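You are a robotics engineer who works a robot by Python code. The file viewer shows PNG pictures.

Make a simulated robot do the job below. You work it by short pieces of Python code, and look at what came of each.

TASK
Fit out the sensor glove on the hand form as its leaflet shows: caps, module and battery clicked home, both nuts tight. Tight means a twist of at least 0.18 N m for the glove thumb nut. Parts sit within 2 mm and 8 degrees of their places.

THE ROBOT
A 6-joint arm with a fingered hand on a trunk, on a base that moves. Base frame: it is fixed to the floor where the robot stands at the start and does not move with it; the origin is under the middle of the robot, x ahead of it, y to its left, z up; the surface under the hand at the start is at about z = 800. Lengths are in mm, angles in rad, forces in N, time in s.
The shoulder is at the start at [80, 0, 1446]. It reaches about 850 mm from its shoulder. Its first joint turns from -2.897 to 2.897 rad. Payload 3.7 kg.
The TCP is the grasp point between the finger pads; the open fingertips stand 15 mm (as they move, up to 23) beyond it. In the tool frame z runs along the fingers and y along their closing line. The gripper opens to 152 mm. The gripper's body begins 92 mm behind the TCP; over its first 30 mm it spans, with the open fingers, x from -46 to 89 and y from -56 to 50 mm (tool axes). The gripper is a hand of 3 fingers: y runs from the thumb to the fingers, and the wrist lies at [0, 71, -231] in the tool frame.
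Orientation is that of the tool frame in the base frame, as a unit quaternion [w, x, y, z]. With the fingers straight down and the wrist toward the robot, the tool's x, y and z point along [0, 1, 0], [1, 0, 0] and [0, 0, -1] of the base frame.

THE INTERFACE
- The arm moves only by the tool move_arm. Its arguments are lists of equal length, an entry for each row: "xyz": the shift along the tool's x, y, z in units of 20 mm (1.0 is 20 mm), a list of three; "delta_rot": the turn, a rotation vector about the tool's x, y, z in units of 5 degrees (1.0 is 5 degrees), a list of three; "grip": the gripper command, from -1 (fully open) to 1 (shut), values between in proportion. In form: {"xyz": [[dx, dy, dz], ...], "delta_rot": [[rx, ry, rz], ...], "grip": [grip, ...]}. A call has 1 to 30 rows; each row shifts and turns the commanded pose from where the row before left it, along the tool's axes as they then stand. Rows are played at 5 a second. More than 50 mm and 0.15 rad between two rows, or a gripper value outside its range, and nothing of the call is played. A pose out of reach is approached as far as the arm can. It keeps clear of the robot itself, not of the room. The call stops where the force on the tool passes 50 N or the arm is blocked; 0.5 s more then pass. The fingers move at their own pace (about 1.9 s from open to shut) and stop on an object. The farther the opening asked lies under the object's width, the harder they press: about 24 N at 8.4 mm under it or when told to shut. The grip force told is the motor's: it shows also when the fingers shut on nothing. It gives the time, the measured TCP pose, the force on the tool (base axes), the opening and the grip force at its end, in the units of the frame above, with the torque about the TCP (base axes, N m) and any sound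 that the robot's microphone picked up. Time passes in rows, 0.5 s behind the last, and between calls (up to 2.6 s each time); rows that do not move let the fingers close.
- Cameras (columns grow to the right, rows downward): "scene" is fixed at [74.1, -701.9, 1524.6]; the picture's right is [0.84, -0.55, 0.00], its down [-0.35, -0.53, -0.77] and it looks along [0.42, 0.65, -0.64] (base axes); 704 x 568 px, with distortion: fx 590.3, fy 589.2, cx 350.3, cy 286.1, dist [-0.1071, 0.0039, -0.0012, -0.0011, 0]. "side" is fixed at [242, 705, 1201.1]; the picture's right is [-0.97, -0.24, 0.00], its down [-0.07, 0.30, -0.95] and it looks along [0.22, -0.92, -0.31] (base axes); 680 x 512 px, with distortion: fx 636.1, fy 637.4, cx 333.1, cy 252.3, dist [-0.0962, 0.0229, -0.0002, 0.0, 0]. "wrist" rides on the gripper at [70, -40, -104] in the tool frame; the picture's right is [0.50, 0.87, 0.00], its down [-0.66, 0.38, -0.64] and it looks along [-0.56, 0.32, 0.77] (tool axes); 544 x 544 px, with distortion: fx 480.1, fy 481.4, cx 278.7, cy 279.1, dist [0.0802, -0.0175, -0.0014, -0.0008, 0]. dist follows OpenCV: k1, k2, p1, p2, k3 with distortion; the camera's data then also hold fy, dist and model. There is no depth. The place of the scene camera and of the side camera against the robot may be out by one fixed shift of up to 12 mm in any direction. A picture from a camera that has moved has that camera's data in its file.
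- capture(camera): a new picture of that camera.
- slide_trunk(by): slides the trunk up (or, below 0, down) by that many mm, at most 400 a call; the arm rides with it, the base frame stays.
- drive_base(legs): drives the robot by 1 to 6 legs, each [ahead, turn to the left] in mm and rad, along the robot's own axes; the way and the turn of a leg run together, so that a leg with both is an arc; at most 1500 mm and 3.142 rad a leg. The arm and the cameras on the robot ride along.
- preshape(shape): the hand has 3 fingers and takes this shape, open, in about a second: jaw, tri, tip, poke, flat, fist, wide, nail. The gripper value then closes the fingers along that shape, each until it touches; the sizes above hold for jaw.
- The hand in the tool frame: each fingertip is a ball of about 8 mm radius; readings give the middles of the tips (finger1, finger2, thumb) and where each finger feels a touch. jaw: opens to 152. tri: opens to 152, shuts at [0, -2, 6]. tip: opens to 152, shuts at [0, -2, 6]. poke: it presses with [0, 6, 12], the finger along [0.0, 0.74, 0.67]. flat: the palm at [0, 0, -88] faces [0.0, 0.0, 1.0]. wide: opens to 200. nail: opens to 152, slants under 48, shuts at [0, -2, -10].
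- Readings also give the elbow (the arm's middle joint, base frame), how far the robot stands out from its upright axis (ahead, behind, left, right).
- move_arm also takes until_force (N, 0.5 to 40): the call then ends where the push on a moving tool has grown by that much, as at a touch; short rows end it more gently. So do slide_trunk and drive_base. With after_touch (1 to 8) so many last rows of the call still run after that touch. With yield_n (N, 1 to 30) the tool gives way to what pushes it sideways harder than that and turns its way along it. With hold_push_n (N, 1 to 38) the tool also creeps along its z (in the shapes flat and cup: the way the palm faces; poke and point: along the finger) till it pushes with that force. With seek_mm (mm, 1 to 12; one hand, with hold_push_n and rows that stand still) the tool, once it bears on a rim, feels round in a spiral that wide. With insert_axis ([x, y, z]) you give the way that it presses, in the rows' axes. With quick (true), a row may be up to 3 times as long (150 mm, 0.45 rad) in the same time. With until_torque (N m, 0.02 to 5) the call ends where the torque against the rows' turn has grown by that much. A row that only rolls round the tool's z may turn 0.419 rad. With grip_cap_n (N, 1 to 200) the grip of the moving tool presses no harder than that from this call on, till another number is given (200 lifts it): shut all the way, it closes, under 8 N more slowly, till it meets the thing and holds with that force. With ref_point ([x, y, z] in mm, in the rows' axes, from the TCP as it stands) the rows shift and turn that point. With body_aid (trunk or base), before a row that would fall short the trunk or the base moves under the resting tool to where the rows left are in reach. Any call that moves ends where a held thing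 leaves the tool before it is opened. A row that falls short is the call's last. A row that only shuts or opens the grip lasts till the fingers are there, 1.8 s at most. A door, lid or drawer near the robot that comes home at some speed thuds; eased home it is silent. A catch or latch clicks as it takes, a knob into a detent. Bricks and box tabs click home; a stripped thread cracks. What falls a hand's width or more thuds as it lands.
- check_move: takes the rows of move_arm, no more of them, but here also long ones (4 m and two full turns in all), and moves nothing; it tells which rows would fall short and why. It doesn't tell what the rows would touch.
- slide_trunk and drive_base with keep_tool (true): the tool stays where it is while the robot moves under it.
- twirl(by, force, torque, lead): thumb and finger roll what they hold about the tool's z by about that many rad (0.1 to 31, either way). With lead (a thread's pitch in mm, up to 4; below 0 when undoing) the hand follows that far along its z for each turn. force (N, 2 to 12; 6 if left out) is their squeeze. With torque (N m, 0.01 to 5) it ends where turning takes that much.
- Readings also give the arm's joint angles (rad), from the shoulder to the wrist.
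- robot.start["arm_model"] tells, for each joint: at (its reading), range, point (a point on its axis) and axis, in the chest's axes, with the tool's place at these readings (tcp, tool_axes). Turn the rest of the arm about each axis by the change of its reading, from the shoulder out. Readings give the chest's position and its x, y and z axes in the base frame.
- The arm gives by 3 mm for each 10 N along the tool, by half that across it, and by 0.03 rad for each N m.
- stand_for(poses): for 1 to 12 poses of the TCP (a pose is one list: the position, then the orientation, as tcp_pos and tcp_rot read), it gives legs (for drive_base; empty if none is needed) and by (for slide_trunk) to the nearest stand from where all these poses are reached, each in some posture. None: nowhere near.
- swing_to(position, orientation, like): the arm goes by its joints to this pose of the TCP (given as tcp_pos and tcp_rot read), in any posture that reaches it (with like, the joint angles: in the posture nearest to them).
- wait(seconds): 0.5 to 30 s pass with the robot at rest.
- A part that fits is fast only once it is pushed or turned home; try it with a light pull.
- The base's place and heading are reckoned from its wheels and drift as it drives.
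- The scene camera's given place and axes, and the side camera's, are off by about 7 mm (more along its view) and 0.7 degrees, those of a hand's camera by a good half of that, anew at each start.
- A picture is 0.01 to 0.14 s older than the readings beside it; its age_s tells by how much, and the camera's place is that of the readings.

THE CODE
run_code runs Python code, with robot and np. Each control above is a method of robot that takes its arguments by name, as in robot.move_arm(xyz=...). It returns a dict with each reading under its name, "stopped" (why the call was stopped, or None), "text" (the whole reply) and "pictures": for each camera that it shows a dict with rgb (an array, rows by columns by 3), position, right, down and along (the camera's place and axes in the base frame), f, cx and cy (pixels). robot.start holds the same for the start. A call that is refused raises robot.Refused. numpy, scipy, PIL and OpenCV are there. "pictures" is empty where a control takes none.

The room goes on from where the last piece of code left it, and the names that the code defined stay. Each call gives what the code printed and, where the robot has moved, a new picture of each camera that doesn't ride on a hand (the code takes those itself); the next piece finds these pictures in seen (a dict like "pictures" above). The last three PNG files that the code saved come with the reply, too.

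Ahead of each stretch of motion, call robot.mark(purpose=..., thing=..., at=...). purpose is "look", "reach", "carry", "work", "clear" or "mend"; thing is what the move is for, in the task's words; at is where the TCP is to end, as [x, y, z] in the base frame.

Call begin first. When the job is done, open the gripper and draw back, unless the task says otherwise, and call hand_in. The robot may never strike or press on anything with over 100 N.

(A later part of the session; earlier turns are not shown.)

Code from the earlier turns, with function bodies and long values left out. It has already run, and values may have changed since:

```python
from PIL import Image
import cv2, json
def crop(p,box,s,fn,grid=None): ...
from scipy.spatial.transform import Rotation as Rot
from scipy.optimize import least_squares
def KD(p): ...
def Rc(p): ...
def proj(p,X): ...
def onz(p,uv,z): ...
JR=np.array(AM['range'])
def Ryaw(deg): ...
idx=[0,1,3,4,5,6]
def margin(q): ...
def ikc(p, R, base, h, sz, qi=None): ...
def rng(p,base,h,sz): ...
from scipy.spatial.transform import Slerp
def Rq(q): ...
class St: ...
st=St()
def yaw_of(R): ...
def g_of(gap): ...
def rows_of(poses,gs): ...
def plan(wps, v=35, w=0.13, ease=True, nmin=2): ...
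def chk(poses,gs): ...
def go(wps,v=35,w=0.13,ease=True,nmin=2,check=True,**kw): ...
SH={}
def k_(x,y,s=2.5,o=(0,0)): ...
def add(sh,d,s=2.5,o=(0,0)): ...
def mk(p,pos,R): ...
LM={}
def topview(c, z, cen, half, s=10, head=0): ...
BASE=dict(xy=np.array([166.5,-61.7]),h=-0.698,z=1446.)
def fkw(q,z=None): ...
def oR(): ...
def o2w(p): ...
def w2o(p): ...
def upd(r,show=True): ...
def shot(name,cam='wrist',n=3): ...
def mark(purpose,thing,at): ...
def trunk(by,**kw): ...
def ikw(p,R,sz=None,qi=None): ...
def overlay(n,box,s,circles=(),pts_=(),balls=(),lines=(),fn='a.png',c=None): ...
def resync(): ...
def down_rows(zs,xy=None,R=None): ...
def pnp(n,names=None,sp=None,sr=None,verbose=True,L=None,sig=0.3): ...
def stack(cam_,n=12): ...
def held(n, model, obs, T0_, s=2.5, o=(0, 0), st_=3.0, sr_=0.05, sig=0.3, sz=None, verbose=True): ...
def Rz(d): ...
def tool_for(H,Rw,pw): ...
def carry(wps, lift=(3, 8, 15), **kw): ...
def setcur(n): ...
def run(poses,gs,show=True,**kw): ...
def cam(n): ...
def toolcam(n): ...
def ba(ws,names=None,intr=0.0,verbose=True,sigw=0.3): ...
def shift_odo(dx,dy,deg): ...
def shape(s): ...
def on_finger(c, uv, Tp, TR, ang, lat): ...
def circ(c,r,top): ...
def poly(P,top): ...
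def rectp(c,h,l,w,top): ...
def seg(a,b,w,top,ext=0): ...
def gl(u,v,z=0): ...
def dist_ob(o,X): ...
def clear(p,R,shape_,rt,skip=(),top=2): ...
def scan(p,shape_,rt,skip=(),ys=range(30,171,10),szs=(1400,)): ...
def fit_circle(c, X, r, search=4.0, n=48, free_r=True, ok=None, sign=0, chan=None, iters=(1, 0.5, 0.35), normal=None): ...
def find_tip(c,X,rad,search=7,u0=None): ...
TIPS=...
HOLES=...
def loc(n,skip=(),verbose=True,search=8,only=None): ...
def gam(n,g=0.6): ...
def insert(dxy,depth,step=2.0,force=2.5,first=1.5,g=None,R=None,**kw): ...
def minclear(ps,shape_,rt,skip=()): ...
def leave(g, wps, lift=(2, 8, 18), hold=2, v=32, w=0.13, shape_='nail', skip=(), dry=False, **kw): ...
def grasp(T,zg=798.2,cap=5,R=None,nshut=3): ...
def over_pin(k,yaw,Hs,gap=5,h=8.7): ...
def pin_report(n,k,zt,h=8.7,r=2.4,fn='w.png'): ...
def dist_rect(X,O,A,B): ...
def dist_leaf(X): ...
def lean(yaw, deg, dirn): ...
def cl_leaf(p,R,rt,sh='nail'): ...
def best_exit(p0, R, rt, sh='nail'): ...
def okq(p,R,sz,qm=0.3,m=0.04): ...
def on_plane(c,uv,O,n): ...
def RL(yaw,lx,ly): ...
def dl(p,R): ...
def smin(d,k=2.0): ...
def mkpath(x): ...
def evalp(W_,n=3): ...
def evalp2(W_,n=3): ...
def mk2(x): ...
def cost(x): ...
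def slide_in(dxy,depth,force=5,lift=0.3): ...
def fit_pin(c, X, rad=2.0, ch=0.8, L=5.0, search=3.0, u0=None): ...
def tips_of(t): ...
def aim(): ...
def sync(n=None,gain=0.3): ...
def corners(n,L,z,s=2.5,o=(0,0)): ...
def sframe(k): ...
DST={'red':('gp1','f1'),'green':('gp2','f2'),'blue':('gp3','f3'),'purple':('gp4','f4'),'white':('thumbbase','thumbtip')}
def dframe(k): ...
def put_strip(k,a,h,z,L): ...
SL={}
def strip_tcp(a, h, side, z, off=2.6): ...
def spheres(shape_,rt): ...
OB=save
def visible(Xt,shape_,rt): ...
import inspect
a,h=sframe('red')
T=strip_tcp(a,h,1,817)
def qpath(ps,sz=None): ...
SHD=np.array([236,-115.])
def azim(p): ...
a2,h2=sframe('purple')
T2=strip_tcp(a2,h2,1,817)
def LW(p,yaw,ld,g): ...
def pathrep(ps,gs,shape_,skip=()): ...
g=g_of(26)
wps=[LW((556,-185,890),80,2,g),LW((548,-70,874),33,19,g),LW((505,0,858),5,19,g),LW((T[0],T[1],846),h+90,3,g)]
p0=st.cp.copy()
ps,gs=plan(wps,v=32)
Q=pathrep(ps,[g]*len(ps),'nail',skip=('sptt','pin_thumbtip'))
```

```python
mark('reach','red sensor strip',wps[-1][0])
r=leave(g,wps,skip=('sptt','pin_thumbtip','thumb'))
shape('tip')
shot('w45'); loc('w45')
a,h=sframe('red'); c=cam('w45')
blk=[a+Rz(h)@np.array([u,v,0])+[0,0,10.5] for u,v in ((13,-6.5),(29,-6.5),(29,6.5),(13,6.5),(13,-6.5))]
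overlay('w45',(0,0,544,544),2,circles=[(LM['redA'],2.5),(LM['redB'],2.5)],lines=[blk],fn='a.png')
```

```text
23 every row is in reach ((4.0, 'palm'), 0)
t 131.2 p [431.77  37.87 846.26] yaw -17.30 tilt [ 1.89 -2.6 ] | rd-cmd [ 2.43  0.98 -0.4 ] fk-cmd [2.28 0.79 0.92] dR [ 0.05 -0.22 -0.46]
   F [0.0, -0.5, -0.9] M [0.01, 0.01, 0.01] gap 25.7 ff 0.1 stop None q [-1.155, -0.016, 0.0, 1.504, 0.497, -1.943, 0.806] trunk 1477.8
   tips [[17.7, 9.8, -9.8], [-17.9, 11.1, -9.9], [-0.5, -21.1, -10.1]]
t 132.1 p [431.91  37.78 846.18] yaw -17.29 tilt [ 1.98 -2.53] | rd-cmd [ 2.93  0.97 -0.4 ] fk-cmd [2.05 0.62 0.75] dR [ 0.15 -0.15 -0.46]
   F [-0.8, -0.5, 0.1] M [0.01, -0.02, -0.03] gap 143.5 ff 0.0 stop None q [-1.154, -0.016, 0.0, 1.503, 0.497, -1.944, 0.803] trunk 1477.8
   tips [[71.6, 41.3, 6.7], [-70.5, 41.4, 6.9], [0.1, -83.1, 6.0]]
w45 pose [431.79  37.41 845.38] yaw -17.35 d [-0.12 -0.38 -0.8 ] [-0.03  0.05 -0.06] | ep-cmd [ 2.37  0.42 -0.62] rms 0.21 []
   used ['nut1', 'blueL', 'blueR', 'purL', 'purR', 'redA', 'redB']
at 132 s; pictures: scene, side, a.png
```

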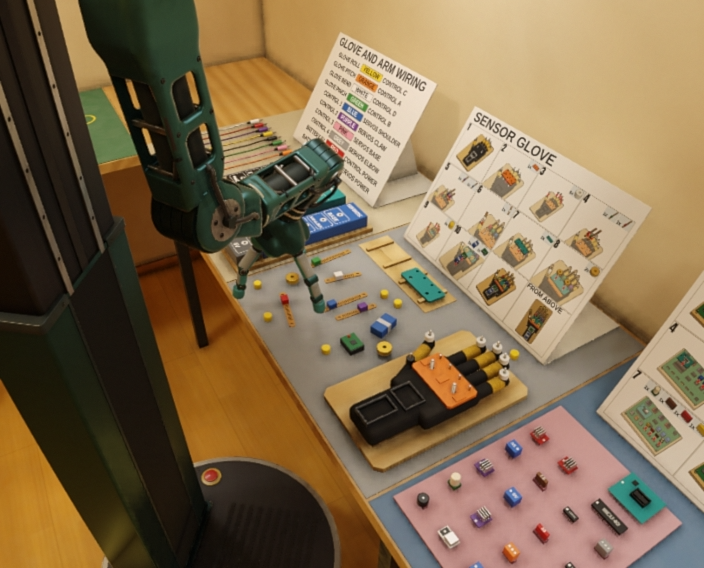

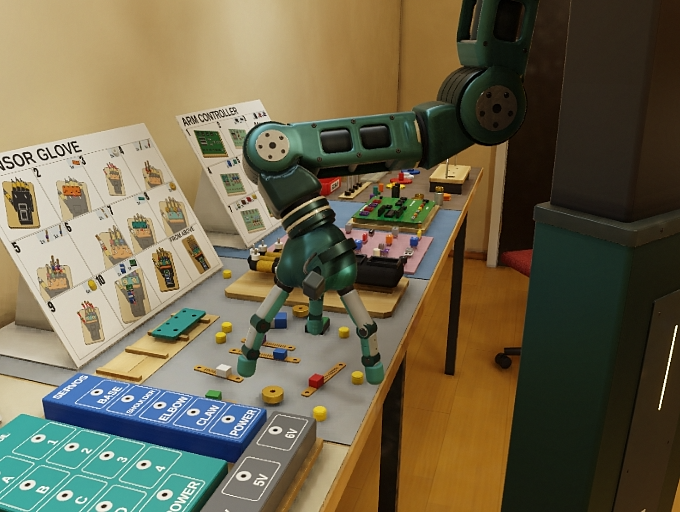

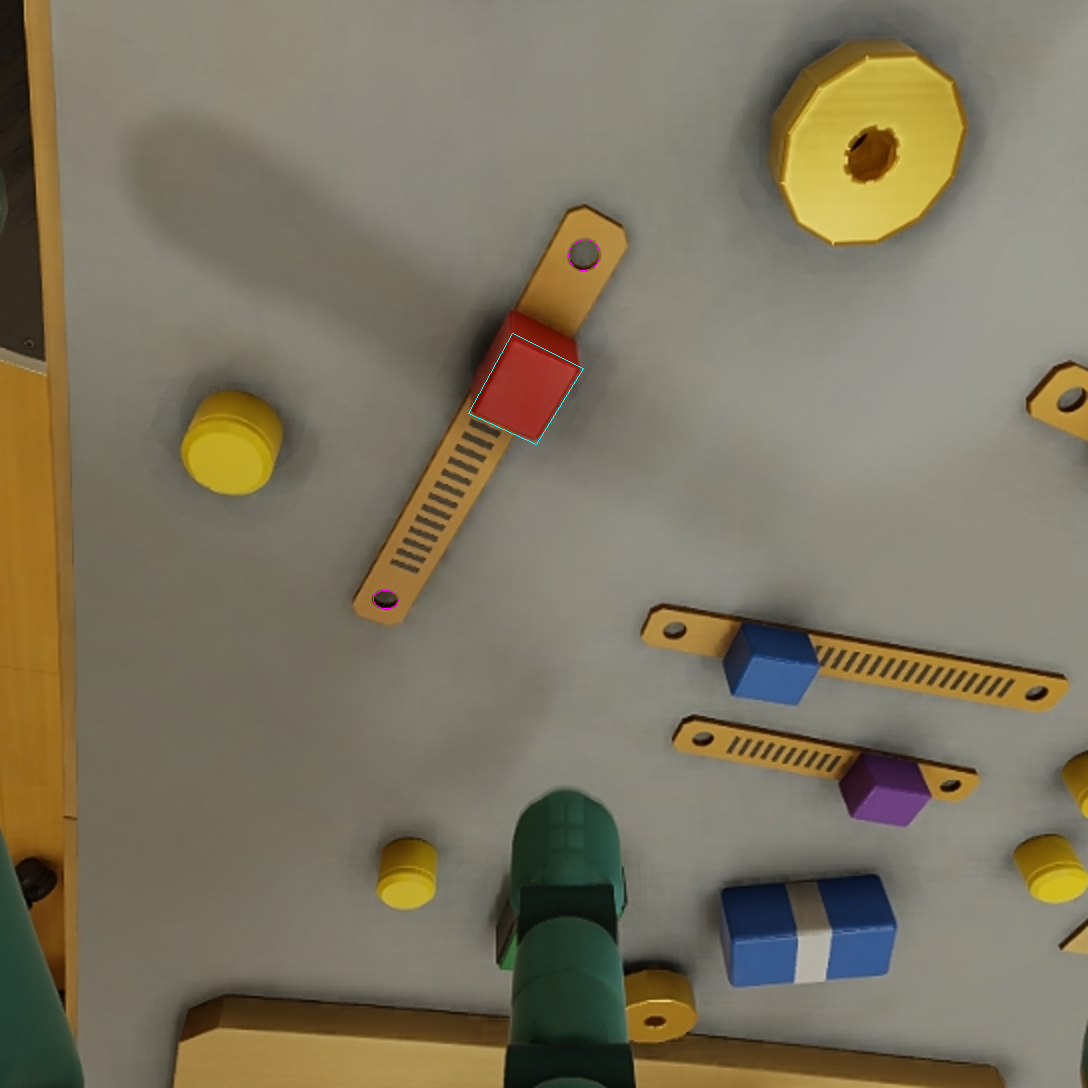

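```python
def sync2(n,gain=0.3):
    sync(n,gain); st.cR=SH[n]['eR'].copy(); return st.cp
def sgrasp(T,R,zg=816.5,gap=25,cap=5,zh=832,n1=7):
    p0,R0,g0=st.cp.copy(),st.cR.copy(),st.g; g=g_of(gap)
    sl=Slerp([0,1],Rot.from_matrix(np.array([R0,R])))
    ps=[];gs=[]
    for i in range(1,n1+1):
        t=i/n1; ps.append((p0*(1-t)+np.r_[T[:2],zh]*t,sl(t).as_matrix())); gs.append(g)
    for z in (zh-4,zh-9,zg+2.5,zg+0.7,zg): ps.append((np.r_[T[:2],z],R)); gs.append(g)
    ps+=[ps[-1]]*3; gs+=[1]*3
    t=chk(ps,gs).split('\n')[0]; print(t)
    if not t.startswith('every'): return None
    return run(ps,gs,grip_cap_n=cap)
sync2('w45')
a,h=sframe('red'); T=strip_tcp(a,h,1,816.5)
mark('reach','red sensor strip',T)
r=sgrasp(T,Ryaw(h+90))
shot('w46'); crop(SH['w46'],(0,0,544,544),2,'a.png')
```

```text
seen-aim [ 1.26 -0.14 -1.06]
every row is in reach
t 136.1 p [429.2   38.79 817.09] yaw -16.59 tilt [-0.09 -0.07] | rd-cmd [-0.35  2.41 -0.1 ] fk-cmd [-0.09  1.2   1.28] dR [-0.09 -0.07  0.2 ]
   F [-0.5, -1.1, 1.1] M [0.0, 0.02, 0.03] gap 15.0 ff 5.3 stop None q [-1.171, 0.045, 0.0, 1.311, 0.475, -1.871, 0.773] trunk 1477.8
   tips [[11.7, 6.7, 6.1], [-12.4, 6.8, 6.6], [0.0, -17.0, 5.5]]
   >> mean force: [0.31, -0.21, 1.11]
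   >> touch: [[8.7, 1.2, 6.4], [-8.3, 2.4, 6.8], [0.0, -10.9, 6.2]]
at 136 s; pictures: scene, side, a.png
```

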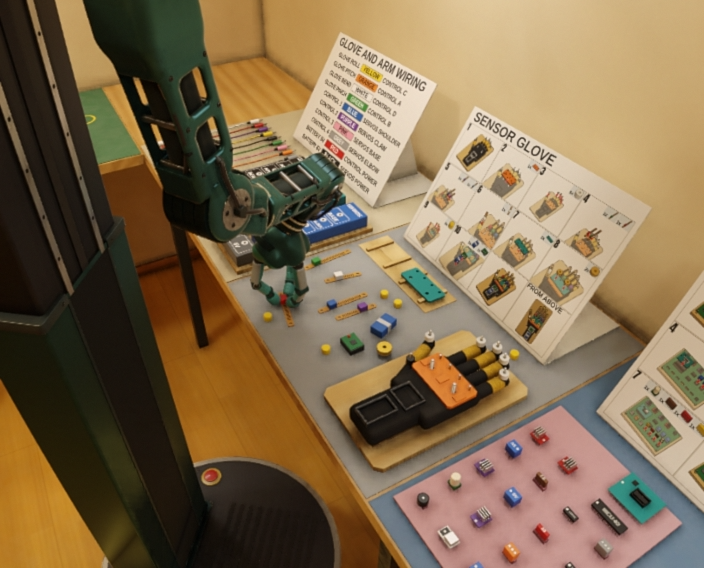

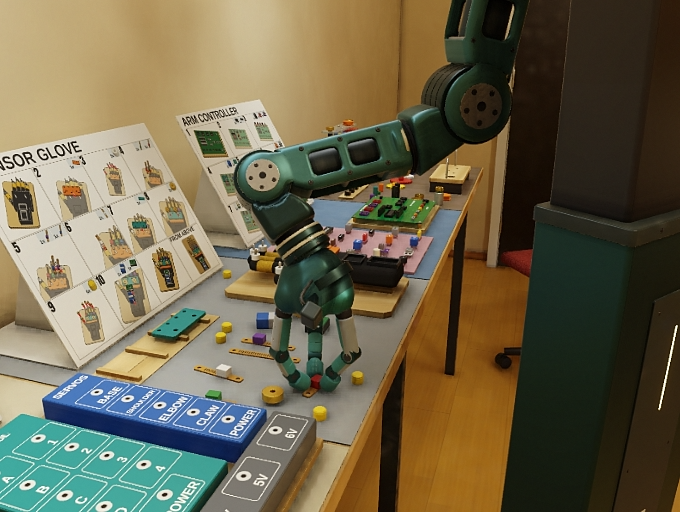

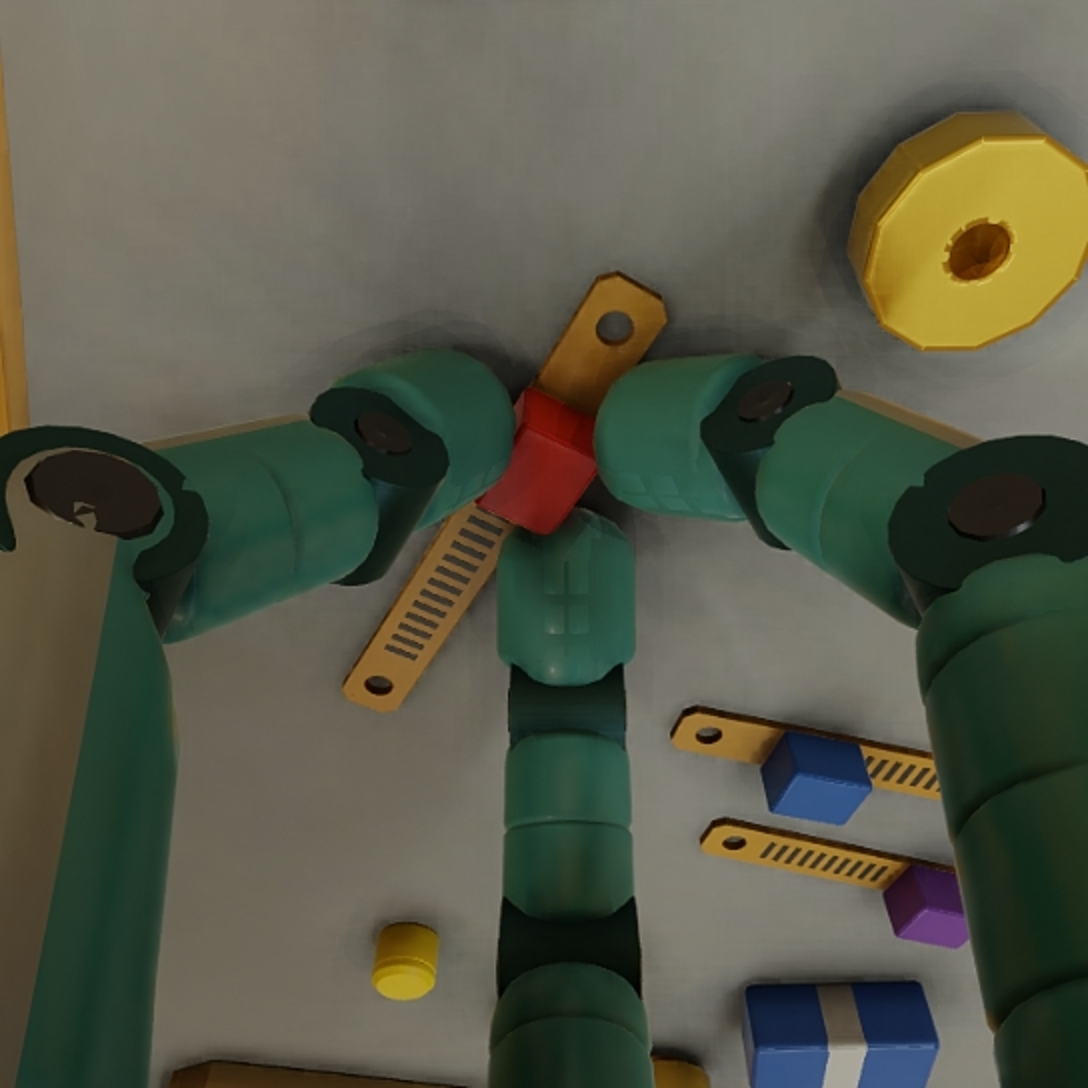

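```python
for k_n in ('redA','redB'): HOLES.pop(k_n,None)
OB.pop('s_red'); OB.pop('b_red')
def ray(c,u):
    X=onz(c,u,100.); d=X-c['position']; return d/np.linalg.norm(d)
def strip_in_hand(n,L,A0,B0,zm,search=7,verbose=True,uA=None,uB=None):
    c=toolcam(n)
    if uA is None: tA=fit_circle(c,A0,2.5,search=search,n=40); uA=tA[0]
    else: tA=None
    if uB is None: tB=fit_circle(c,B0,2.5,search=search,n=40); uB=tB[0]
    else: tB=None
    def f(x):
        A=onz(c,uA,zm-x[0]*21); B=onz(c,uB,zm+x[0]*(L-21)); return [np.linalg.norm(A-B)-L]
    s=least_squares(f,[0.]).x[0]
    A=onz(c,uA,zm-s*21); B=onz(c,uB,zm+s*(L-21))
    if verbose: print('A',A,'B',B,'droop deg %.2f'%np.degrees(s),'fit',None if tA is None else np.round(tA[2:],2),None if tB is None else np.round(tB[2:],2))
    return A,B
loc('w46',only=['blueL','purL','nut2'])
zm=SH['w46']['ep'][2]-801.5; print(zm)
c=toolcam('w46'); A0=onz(c,np.array([614,327])/2-0.25,zm); B0=onz(c,np.array([378,684])/2-0.25,zm); print(A0,B0,np.linalg.norm(A0-B0))
HA,HB=strip_in_hand('w46',SL['red'],A0,B0,zm,search=4)
def over_strip(k,HA,HB,zb,level=True):
    # tool pose that puts the strip's top face at height zb, its holes about the two pins
    a,hd,Ld=dframe(k); b=LM[DST[k][1]]
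    R=Ryaw(0); d=R@(HB-HA); R=Ryaw(hd-np.degrees(np.arctan2(d[1],d[0])))
    if level is not False:
        d=R@(HB-HA); ax=np.cross(d,[0,0,1]); ax/=np.linalg.norm(ax); want=0 if level is True else np.radians(level)
        R=Rot.from_rotvec(ax*(want-np.arcsin(d[2]/np.linalg.norm(d)))).as_matrix()@R
    m=np.r_[(a[:2]+b[:2])/2,zb]
    return m-R@((HA+HB)/2),R
P,R=over_strip('red',HA,HB,872); print(P,yaw_of(R),dframe('red'))
for z in (872,866,862,860,858): 
    P_,R_=over_strip('red',HA,HB,z); print(z,P_[2].round(1),clear(P_,R_,'jaw',15,top=3),clear(P_,R_,'jaw',21,top=3))
```

```text
w46 pose [428.93  37.9  816.34] yaw -16.57 d [-0.27 -0.89 -0.75] [0.   0.01 0.02] | ep-cmd [-0.49  0.92 -0.16] rms 0.17 []
   used ['nut2', 'blueL', 'purL']
14.843067505425893
Traceback (most recent call last):
  File "code92", line 4, in ray
    X=onz(c,u,100.); d=X-c['position']; return d/np.linalg.norm(d)
  File "code3", line 23, in onz
    d=ray(p,uv); t=(z-p['position'][2])/d[:,2]
  File "code92", line 4, in ray
    X=onz(c,u,100.); d=X-c['position']; return d/np.linalg.norm(d)
  File "code3", line 23, in onz
    d=ray(p,uv); t=(z-p['position'][2])/d[:,2]
RecursionError: maximum recursion depth exceeded
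at 136 s; pictures: none, as the robot has not moved
```

```python
print(''.join(inspect.findsource(onz)[0])[:2500])
```

```text
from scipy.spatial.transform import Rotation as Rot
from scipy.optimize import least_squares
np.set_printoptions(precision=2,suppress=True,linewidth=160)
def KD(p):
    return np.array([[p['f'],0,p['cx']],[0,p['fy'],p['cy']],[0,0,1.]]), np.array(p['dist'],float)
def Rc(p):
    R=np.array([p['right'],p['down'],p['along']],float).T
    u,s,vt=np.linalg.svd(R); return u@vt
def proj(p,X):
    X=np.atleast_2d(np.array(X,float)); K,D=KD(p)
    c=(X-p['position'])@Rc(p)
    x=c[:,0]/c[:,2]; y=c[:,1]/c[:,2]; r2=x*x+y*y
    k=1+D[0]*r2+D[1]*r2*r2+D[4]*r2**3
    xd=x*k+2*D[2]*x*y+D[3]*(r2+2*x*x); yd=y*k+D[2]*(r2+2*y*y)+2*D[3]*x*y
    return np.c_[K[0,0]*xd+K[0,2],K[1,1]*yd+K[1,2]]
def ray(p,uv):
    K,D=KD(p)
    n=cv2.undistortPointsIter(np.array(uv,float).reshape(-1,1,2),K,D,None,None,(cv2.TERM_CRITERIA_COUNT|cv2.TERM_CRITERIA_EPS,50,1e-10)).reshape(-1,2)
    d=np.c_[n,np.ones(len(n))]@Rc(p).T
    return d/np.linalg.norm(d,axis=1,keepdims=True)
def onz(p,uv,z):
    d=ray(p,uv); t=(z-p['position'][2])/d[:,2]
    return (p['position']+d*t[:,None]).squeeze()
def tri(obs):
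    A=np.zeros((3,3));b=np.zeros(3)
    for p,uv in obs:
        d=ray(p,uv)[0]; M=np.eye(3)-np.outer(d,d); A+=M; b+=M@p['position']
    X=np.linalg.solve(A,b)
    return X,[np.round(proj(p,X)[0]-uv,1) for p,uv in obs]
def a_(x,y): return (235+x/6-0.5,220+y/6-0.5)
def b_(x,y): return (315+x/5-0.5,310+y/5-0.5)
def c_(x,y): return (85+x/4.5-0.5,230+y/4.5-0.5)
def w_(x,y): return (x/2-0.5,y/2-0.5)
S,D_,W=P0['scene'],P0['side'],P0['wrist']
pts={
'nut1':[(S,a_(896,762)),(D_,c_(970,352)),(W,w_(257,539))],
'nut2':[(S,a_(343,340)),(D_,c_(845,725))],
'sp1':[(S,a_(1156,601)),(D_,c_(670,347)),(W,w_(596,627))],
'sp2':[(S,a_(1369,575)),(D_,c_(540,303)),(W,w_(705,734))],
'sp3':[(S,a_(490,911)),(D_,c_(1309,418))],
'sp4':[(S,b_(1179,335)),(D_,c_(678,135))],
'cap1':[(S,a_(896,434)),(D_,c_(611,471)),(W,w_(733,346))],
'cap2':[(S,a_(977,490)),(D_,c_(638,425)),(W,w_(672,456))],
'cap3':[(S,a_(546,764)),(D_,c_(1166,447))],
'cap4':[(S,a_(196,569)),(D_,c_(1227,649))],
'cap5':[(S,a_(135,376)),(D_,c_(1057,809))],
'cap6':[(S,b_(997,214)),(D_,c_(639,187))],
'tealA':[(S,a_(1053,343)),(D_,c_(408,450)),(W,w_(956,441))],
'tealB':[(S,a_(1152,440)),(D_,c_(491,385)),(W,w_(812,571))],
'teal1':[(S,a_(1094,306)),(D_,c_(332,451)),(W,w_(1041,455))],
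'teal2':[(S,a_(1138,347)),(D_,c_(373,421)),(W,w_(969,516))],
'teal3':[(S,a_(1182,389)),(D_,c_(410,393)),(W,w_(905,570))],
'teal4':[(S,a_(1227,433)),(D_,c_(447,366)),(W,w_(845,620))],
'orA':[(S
at 136 s; pictures: none, as the robot has not moved
```

```python
def ray(p,uv):
    K,D=KD(p)
    n=cv2.undistortPointsIter(np.array(uv,float).reshape(-1,1,2),K,D,None,None,(cv2.TERM_CRITERIA_COUNT|cv2.TERM_CRITERIA_EPS,50,1e-10)).reshape(-1,2)
    d=np.c_[n,np.ones(len(n))]@Rc(p).T
    return d/np.linalg.norm(d,axis=1,keepdims=True)
zm=SH['w46']['ep'][2]-801.5; print(zm)
c=toolcam('w46'); A0=onz(c,np.array([614,327])/2-0.25,zm); B0=onz(c,np.array([378,684])/2-0.25,zm); print(A0,B0,np.linalg.norm(A0-B0))
HA,HB=strip_in_hand('w46',SL['red'],A0,B0,zm,search=4)
def over_strip(k,HA,HB,zb,level=True):
    # tool pose that puts the strip's top face at height zb, its holes about the two pins
    a,hd,Ld=dframe(k); b=LM[DST[k][1]]
    R=Ryaw(0); d=R@(HB-HA); R=Ryaw(hd-np.degrees(np.arctan2(d[1],d[0])))
    if level is not False:
        d=R@(HB-HA); ax=np.cross(d,[0,0,1]); ax/=np.linalg.norm(ax); want=0 if level is True else np.radians(level)
        R=Rot.from_rotvec(ax*(want-np.arcsin(d[2]/np.linalg.norm(d)))).as_matrix()@R
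    m=np.r_[(a[:2]+b[:2])/2,zb]
    return m-R@((HA+HB)/2),R
P,R=over_strip('red',HA,HB,872); print(P,yaw_of(R),dframe('red'))
for z in (872,866,862,860,858): 
    P_,R_=over_strip('red',HA,HB,z); print(z,P_[2].round(1),clear(P_,R_,'jaw',15,top=3),clear(P_,R_,'jaw',21,top=3))
```

```text
14.843067505425893
[21.58 -4.48 14.84] [-60.32  -4.64  14.84] 81.90058068358393
A [21.42 -4.31 14.88] B [-60.44  -4.53  14.73] droop deg -0.11 fit [2.61 1.  ] [2.57 1.  ]
[ 558.12 -261.17  886.84] 86.31150146232757 (array([ 536.85, -264.12,  864.2 ]), np.float64(-3.845171983071652), np.float64(81.01996957969145))
872 886.8 [(11.2, 'gp1'), (13.4, 'orange'), (18.6, 'gp2')] [(11.9, 'gp1'), (13.7, 'orange'), (16.7, 'gp2')]
866 880.8 [(7.0, 'gp1'), (7.4, 'orange'), (12.9, 'palm')] [(7.8, 'orange'), (7.9, 'gp1'), (13.0, 'palm')]
862 876.8 [(3.4, 'orange'), (4.9, 'gp1'), (8.9, 'palm')] [(4.0, 'orange'), (6.0, 'gp1'), (9.0, 'palm')]
860 874.8 [(1.4, 'orange'), (4.2, 'gp1'), (6.9, 'palm')] [(2.1, 'orange'), (5.3, 'gp1'), (7.0, 'palm')]
858 872.8 [(-0.6, 'orange'), (3.7, 'gp1'), (4.9, 'palm')] [(0.2, 'orange'), (4.9, 'gp1'), (5.0, 'palm')]
at 136 s; pictures: none, as the robot has not moved
```

```python
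def heldclear(ps,pts,rad,skip=(),start=0):
    out=[]
    for i,(p,R) in enumerate(ps):
        if i<start: continue
        X=p+pts@R.T
        m=min((float(dist_ob(o,X).min()-rad),k) for k,o in OB.items() if k not in skip)
        m=min(m,(float(dist_leaf(X).min()-rad),'leaflet'))
        out.append((round(m[0],1),m[1]))
    return out
def strip_pts(HA,HB):
    e=(HB-HA)/np.linalg.norm(HB-HA); n=np.cross([0,0,1],e)
    return np.array([x+s*5.5*n+[0,0,1.5] for x in np.linspace(HA-7*e,HB+7*e,25) for s in (-1,0,1)])
def plan_carry(wps,lift=(3,8,15),v=32,w=0.13):
    p0,R0,g0=st.cp.copy(),st.cR.copy(),st.g
    pre=[(p0+[0,0,h],R0) for h in lift]; st.cp=pre[-1][0]
    try: ps,gs=plan(wps,v=v,w=w)
    finally: st.cp=p0
    return pre+ps,np.r_[[g0]*len(pre),gs]
sync2('w46')
P,R=over_strip('red',HA,HB,872,level=False)
wps=[LW((478,12,856),-6,14,1),LW((545,-55,878),22,22,1),LW((556,-190,903),72,5,1),(P+[0,4,9],R,1),(P,R,1)]
ps,gs=plan_carry(wps)
Q=qpath(ps); print(Q[:,-1]); print(len(ps),minclear(ps[3:],'jaw',15)); print(heldclear(ps,strip_pts(HA,HB),0)); print(chk(ps,gs).split('\n')[0])
```

```text
seen-aim [-0.28  0.7   0.03]
[0.13 0.11 0.08 0.07 0.06 0.06 0.04 0.02 0.03 0.05 0.05 0.03 0.02 0.03 0.06 0.11 0.18 0.27 0.39 0.48 0.51]
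21 ((11.1, 'gp1'), 17)
[(22.1, 'nut2'), (22.1, 'nut2'), (22.2, 'nut2'), (19.3, 'nut2'), (23.4, 'nut2'), (24.1, 'b_blue'), (27.4, 'b_blue'), (35.8, 'b_purple'), (37.1, 'batt'), (44.0, 'batt'), (47.9, 'b_purple'), (51.8, 'b_purple'), (55.0, 'batt'), (57.2, 'batt'), (57.9, 'sptt'), (48.3, 'pin_thumbtip'), (34.0, 'pin_thumbtip'), (20.7, 'pin_thumbtip'), (23.4, 'pin_f1'), (13.7, 'pin_f1'), (4.4, 'pin_f1')]
every row is in reach
at 136 s; pictures: scene, side
```

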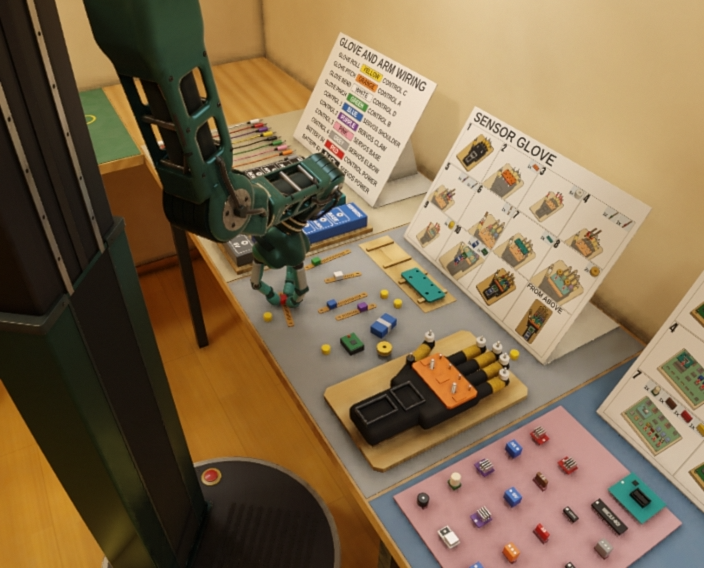

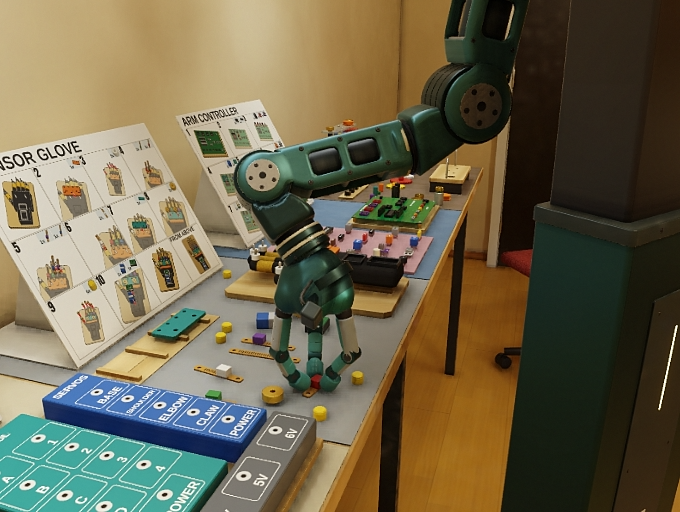

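```python
P,R=over_strip('red',HA,HB,874,level=False)
wps=[LW((478,12,855),-6,15.5,1),LW((545,-55,876),22,23,1),LW((556,-190,903),72,5,1),(P+[0,4,8],R,1),(P,R,1)]
ps,gs=plan_carry(wps); t=chk(ps,gs).split('\n')[0]; print(t)
mark('carry','red sensor strip',P)
if t.startswith('every'): r=run(ps,gs)
shot('w47'); loc('w47')
c=cam('w47')
overlay('w47',(0,0,544,544),2,pts_=[LM[k] for k in TIPS],fn='a.png')
```

```text
every row is in reach
t 141.0 p [ 557.8 -261.9  889.2] yaw 86.28 tilt [ 0.22 -0.24] | rd-cmd [-0.6  -0.82 -0.4 ] fk-cmd [ 0.03 -0.64  1.19] dR [ 0.22 -0.24 -0.03]
   F [-0.1, 0.6, 0.5] M [0.02, -0.03, 0.06] gap 15.3 ff 5.2 stop None q [-0.482, 0.127, 0.0, 1.489, -0.686, -1.497, -1.723] trunk 1477.9
   tips [[11.7, 6.7, 6.1], [-12.4, 6.8, 6.6], [0.0, -17.0, 5.5]]
   >> touch: [[8.3, 2.5, 6.4], [-8.2, 1.4, 5.8], [0.4, -10.8, 6.6]]
w47 pose [ 557.9  -261.69  888.1 ] yaw 86.33 d [ 0.09  0.21 -1.1 ] [-0.1  -0.18  0.05] | ep-cmd [-0.19 -0.52 -0.7 ] rms 0.44 [('gp2', [0.6, 1.0])]
   used ['f2', 'thumbbase', 'studA', 'gp2', 'gp3', 'tealB', 'teal4']
at 141 s; pictures: scene, side, a.png
```

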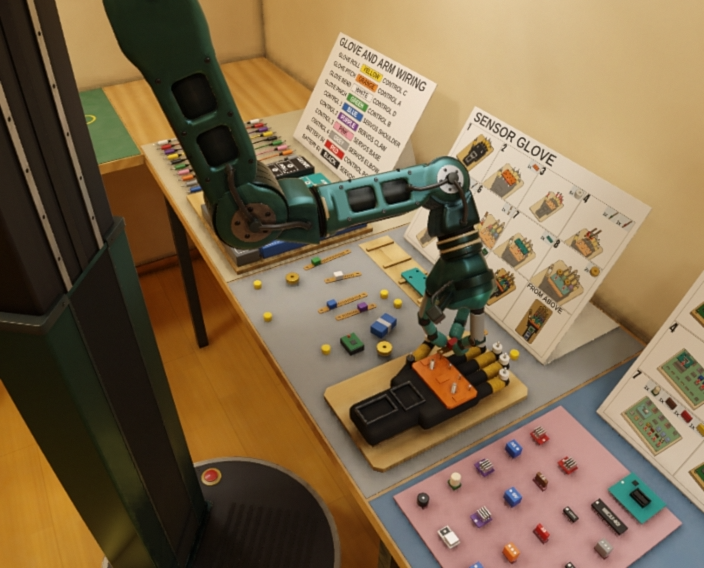

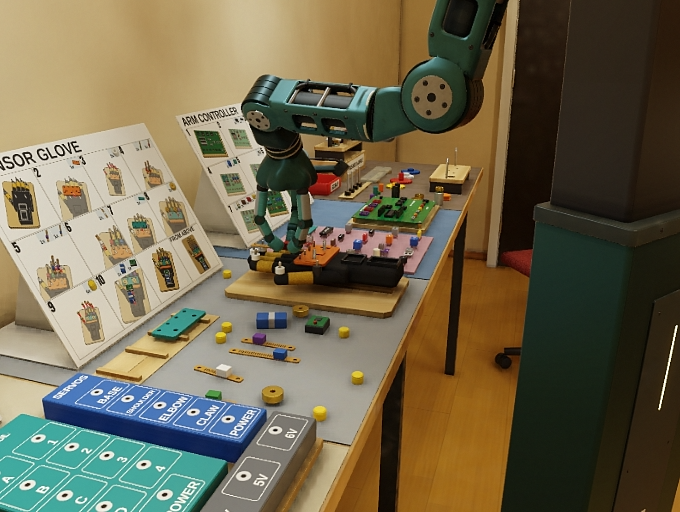

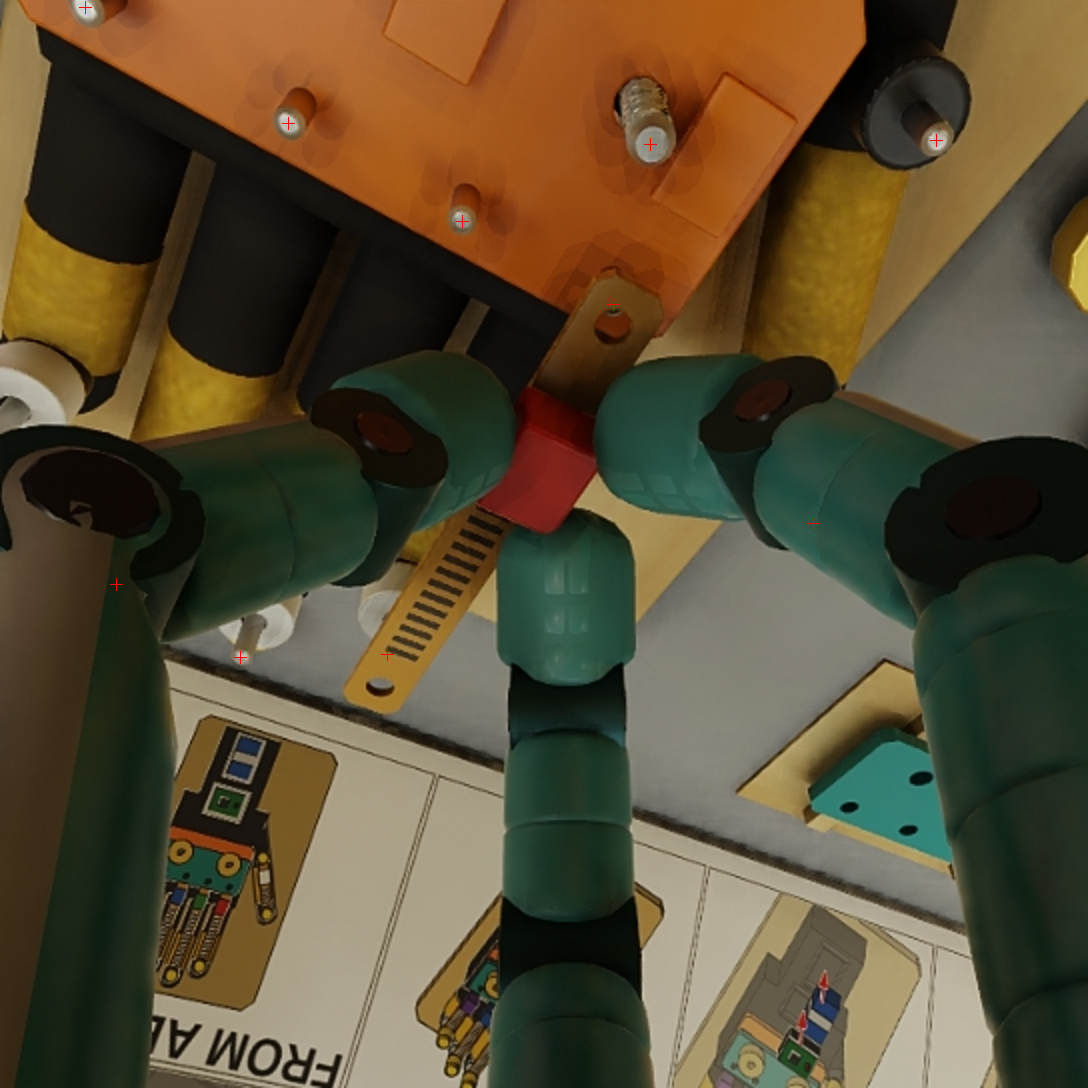

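```python
def strip_report(n,k,HA,HB,zm,s=7,**kw):
    HA,HB=strip_in_hand(n,SL[k],HA,HB,zm,search=kw.pop('search',3.5),**kw)
    ep,eR=SH[n]['ep'],SH[n]['eR']; A=ep+eR@HA; B=ep+eR@HB; a,b=LM[DST[k][0]],LM[DST[k][1]]
    print('A-pin',A-a,'B-pin',B-b)
    c=cam(n); ims=[]; SH['_g']=gam(n,0.7)
    for X,Pn in ((A,a),(B,b)):
        u=proj(c,(X+Pn)/2)[0].astype(int); box=(u[0]-38,u[1]-45,u[0]+38,u[1]+35)
        ims.append(overlay('_g',box,s,circles=[(X,2.55),(np.r_[Pn[:2],856],2.0)],pts_=[Pn],c=c,fn=None))
    del SH['_g']
    im=Image.new('RGB',(ims[0].width*2,ims[0].height)); im.paste(ims[0],(0,0)); im.paste(ims[1],(ims[0].width,0)); im.save('a.png')
    return HA,HB
HA,HB=strip_report('w47','red',HA,HB,zm,s=9)
```

```text
A [21.5  -4.63 14.99] B [-60.36  -4.24  14.42] droop deg -0.40 fit [2.61 0.95] [2.55 1.  ]
A-pin [-0.6  -0.78  8.75] B-pin [ 0.28 -0.2   7.99]
at 141 s; pictures: a.png
```

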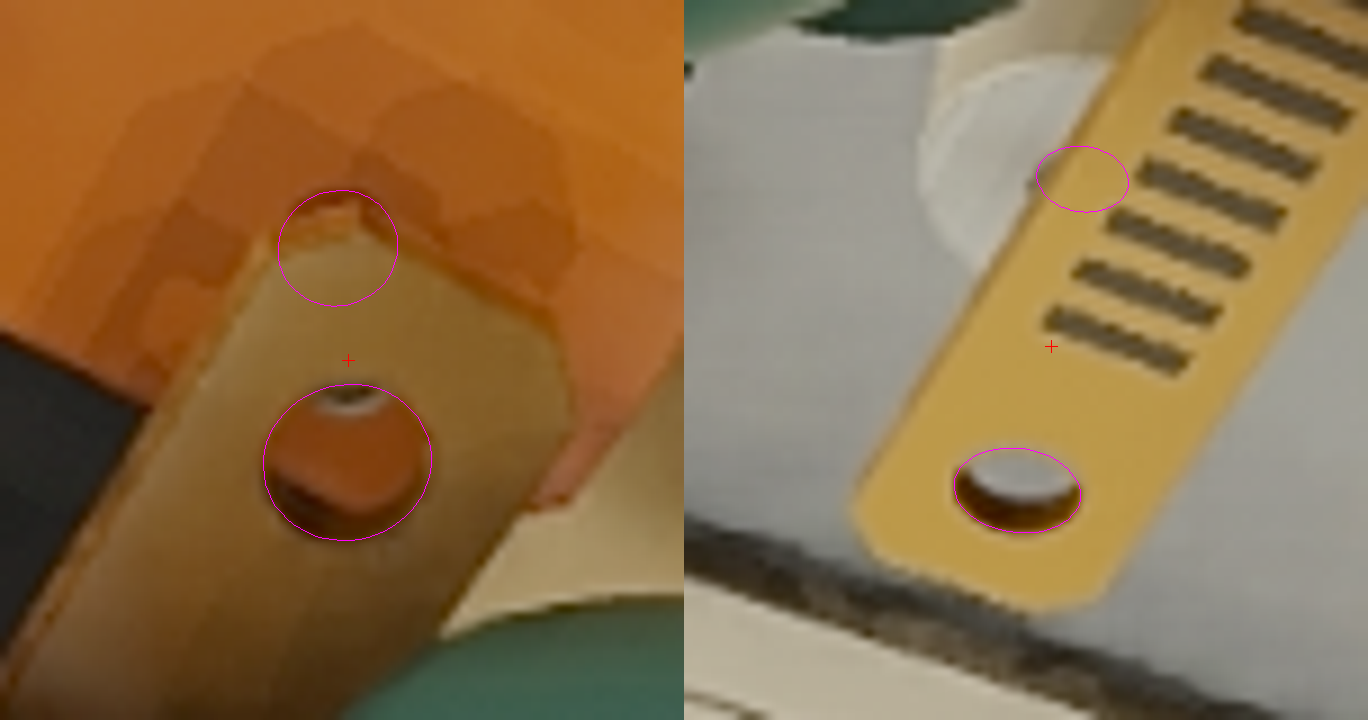

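```python
def sync3(n,gain=0.3,gr=0.5):
    sync(n,gain); e=Rot.from_matrix(SH[n]['eR']@st.cR.T).as_rotvec(); st.cR=Rot.from_rotvec(gr*e).as_matrix()@st.cR; return st.cp
def lower(P,R,first=2.0,step=2.2,force=4,**kw):
    dz=st.cp[2]-P[2]; hs=list(np.linspace(min(first,dz),dz,max(2,int(np.ceil((dz-first)/step))+1)))
    ps=[(np.r_[P[:2],st.cp[2]-h],R) for h in hs]
    return run(ps,[st.g]*len(ps),until_force=force,**kw)
sync3('w47')
P,R=over_strip('red',HA,HB,865.3,level=False); print(P-st.cp,yaw_of(R))
mark('carry','red sensor strip',P)
r=lower(P,R)
shot('w48'); loc('w48')
HA,HB=strip_report('w48','red',HA,HB,zm,s=9)
```

```text
seen-aim [-0.13 -0.11 -0.22]
[ 0.22  0.6  -8.25] 85.88042051778518
t 142.3 p [ 557.78 -261.46  880.03] yaw 85.94 tilt [-0.11  0.12] | rd-cmd [-0.51 -0.08 -0.81] fk-cmd [-0.36 -0.82  0.85] dR [-0.11  0.12  0.06]
   F [-0.1, 0.9, 1.1] M [0.01, -0.01, 0.01] gap 15.3 ff 5.2 stop None q [-0.485, 0.136, 0.0, 1.442, -0.693, -1.48, -1.695] trunk 1477.8
   tips [[11.7, 6.7, 6.1], [-12.4, 6.8, 6.6], [0.0, -17.0, 5.5]]
   >> touch: [[7.1, 2.7, 5.7], [-8.3, 2.0, 6.1], [-0.7, -10.9, 5.7]]
w48 pose [ 557.48 -261.65  878.87] yaw 85.92 d [-0.29 -0.19 -1.15] [ 0.05 -0.15 -0.01] | ep-cmd [-0.73 -0.64 -1.13] rms 0.43 [('gp3', [0.3, 1.2])]
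   used ['f1', 'f2', 'thumbbase', 'studA', 'gp3', 'gp4', 'tealB', 'teal4']
A [21.45 -4.8  15.18] B [-60.4   -3.96  13.87] droop deg -0.91 fit [2.43 0.65] [2.51 0.78]
A-pin [-1.1  -0.81 -0.51] B-pin [-0.23 -0.36 -1.07]
at 142 s; pictures: scene, side, a.png
```

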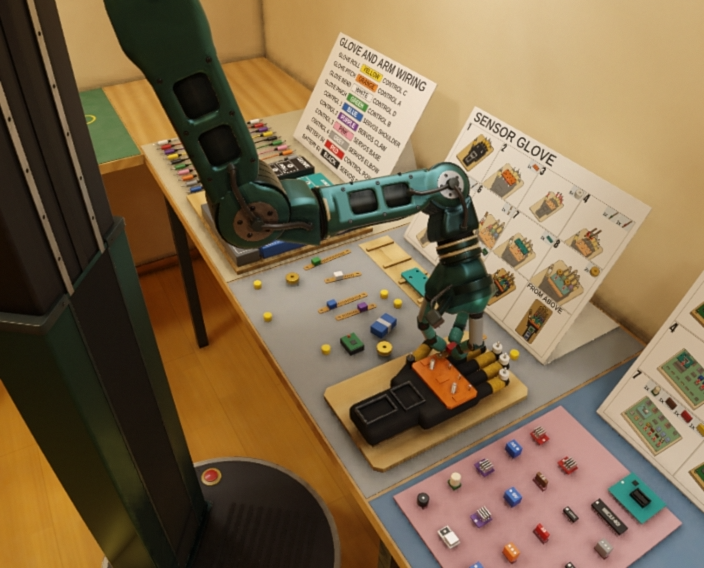

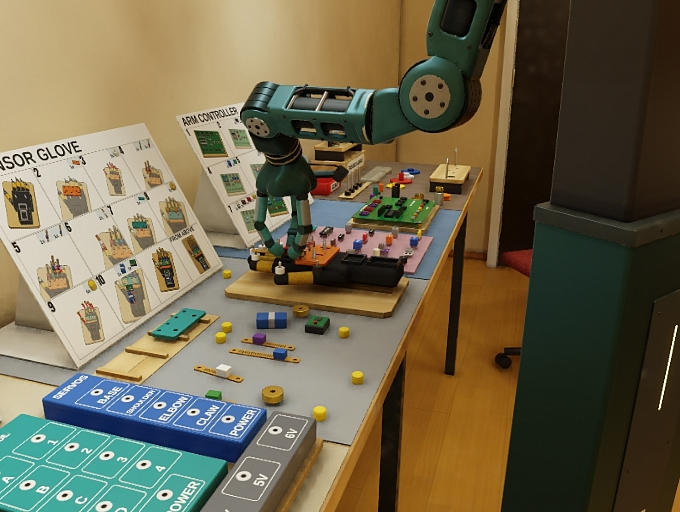

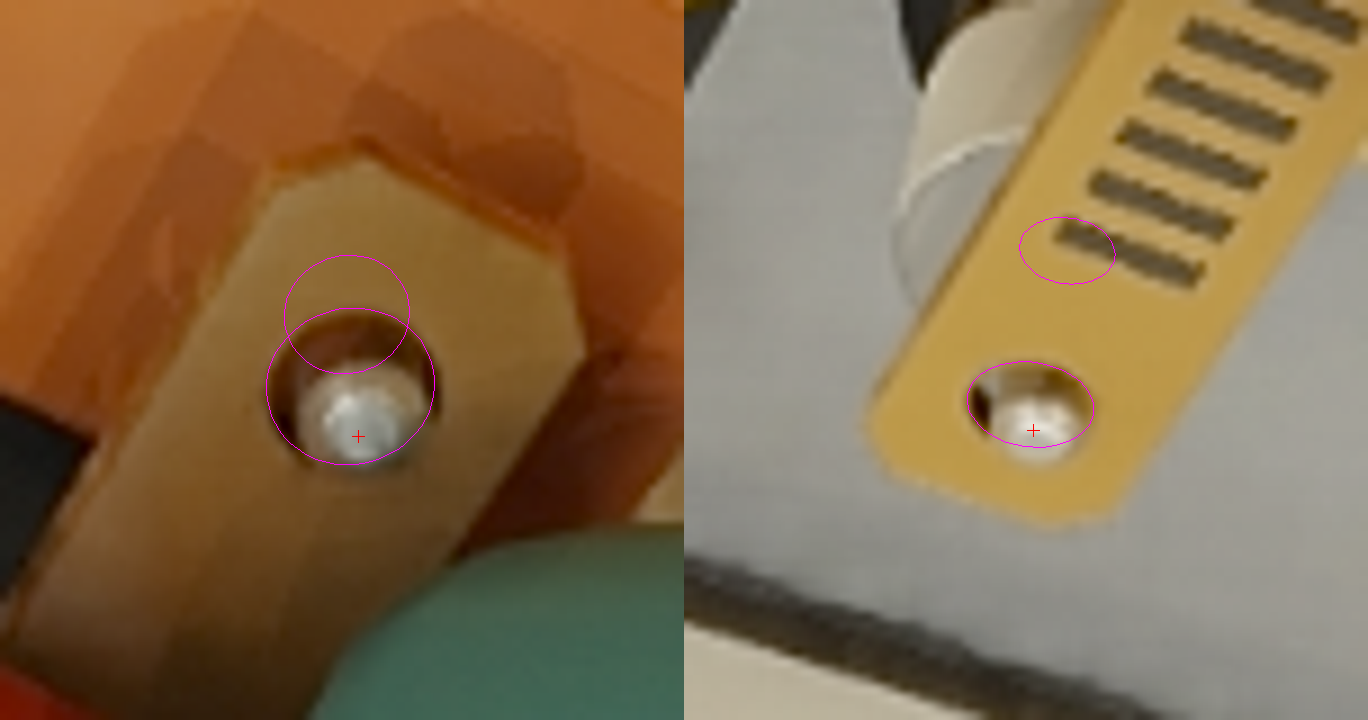

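```python
sync3('w48')
P=np.r_[st.cp[:2]+[0.3,0.3],874.8]
mark('carry','red sensor strip',P)
r=lower(P,st.cR,first=1.6,step=1.8)
shot('w49'); loc('w49')
crop(SH['w49'],(130,100,400,400),3.5,'a.png')
a,h=sframe('green'); print(a,h)
for side in (1,-1):
  for off in (2.6,4.4):
    T=strip_tcp(a,h,side,816.5,off)
    for dy in (0,120,240):
        y=h+90*side+dy
        print(side,off,round(y),[clear(T,Ryaw(y),'jaw',rt,skip=('s_green','b_green','mat'),top=2) for rt in (19,15)])
print(OB['boxes'],OB['bluebox'])
```

```text
seen-aim [-0.72 -0.66 -1.03]
t 143.4 p [ 557.48 -261.44  874.88] yaw 85.94 tilt [0.   0.11] | rd-cmd [-1.19 -0.69 -1.4 ] fk-cmd [-0.42 -0.41  1.56] dR [0.04 0.13 0.04]
   F [1.0, 0.6, 0.1] M [0.02, -0.02, 0.0] gap 15.3 ff 5.2 stop None q [-0.487, 0.138, 0.0, 1.422, -0.695, -1.468, -1.682] trunk 1477.8
   tips [[11.7, 6.7, 6.1], [-12.4, 6.8, 6.6], [0.0, -17.0, 5.5]]
   >> touch: [[8.0, 2.3, 5.8], [-7.7, 2.1, 5.8], [0.2, -11.6, 6.0]]
w49 pose [ 557.55 -261.06  874.41] yaw 85.96 d [ 0.07  0.38 -0.47] [-0.1  -0.18  0.02] | ep-cmd [-0.74 -0.17 -0.39] rms 0.46 [('gp3', [0.4, 1.0])]
   used ['f1', 'f2', 'thumbtip', 'thumbbase', 'studA', 'gp3', 'gp4', 'teal4']
[512.52 104.24 801.5 ] 1.7172687083650076
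1 2.6 92 [[(0.0, 'boxes'), (5.0, 'bluebox')], [(2.0, 'boxes'), (6.9, 'bluebox')]]
1 2.6 212 [[(0.0, 'boxes'), (5.0, 'bluebox')], [(2.0, 'boxes'), (6.9, 'bluebox')]]
1 2.6 332 [[(0.0, 'boxes'), (5.0, 'bluebox')], [(2.0, 'boxes'), (6.9, 'bluebox')]]
1 4.4 92 [[(-1.4, 'boxes'), (3.2, 'bluebox')], [(0.4, 'boxes'), (5.2, 'bluebox')]]
1 4.4 212 [[(-1.4, 'boxes'), (3.2, 'bluebox')], [(0.4, 'boxes'), (5.2, 'bluebox')]]
1 4.4 332 [[(-1.4, 'boxes'), (3.2, 'bluebox')], [(0.4, 'boxes'), (5.2, 'bluebox')]]
-1 2.6 -88 [[(-7.1, 'bluebox'), (-4.2, 'boxes')], [(-4.1, 'bluebox'), (-2.0, 'boxes')]]
-1 2.6 32 [[(-7.1, 'bluebox'), (-4.2, 'boxes')], [(-4.1, 'bluebox'), (-2.0, 'boxes')]]
-1 2.6 152 [[(-7.1, 'bluebox'), (-4.2, 'boxes')], [(-4.1, 'bluebox'), (-2.0, 'boxes')]]
-1 4.4 -88 [[(-5.6, 'bluebox'), (-3.4, 'boxes')], [(-2.4, 'bluebox'), (-0.7, 'boxes')]]
-1 4.4 32 [[(-5.6, 'bluebox'), (-3.4, 'boxes')], [(-2.4, 'bluebox'), (-0.7, 'boxes')]]
-1 4.4 152 [[(-5.6, 'bluebox'), (-3.4, 'boxes')], [(-2.4, 'bluebox'), (-0.7, 'boxes')]]
('p', array([[385., 141.],
       [690., 123.],
       [700., 400.],
       [395., 400.]]), 0, 812) ('p', array([[440., 152.],
       [685., 138.],
       [690., 220.],
       [445., 230.]]), 0, 839.5)
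at 143 s; pictures: scene, side, a.png
```

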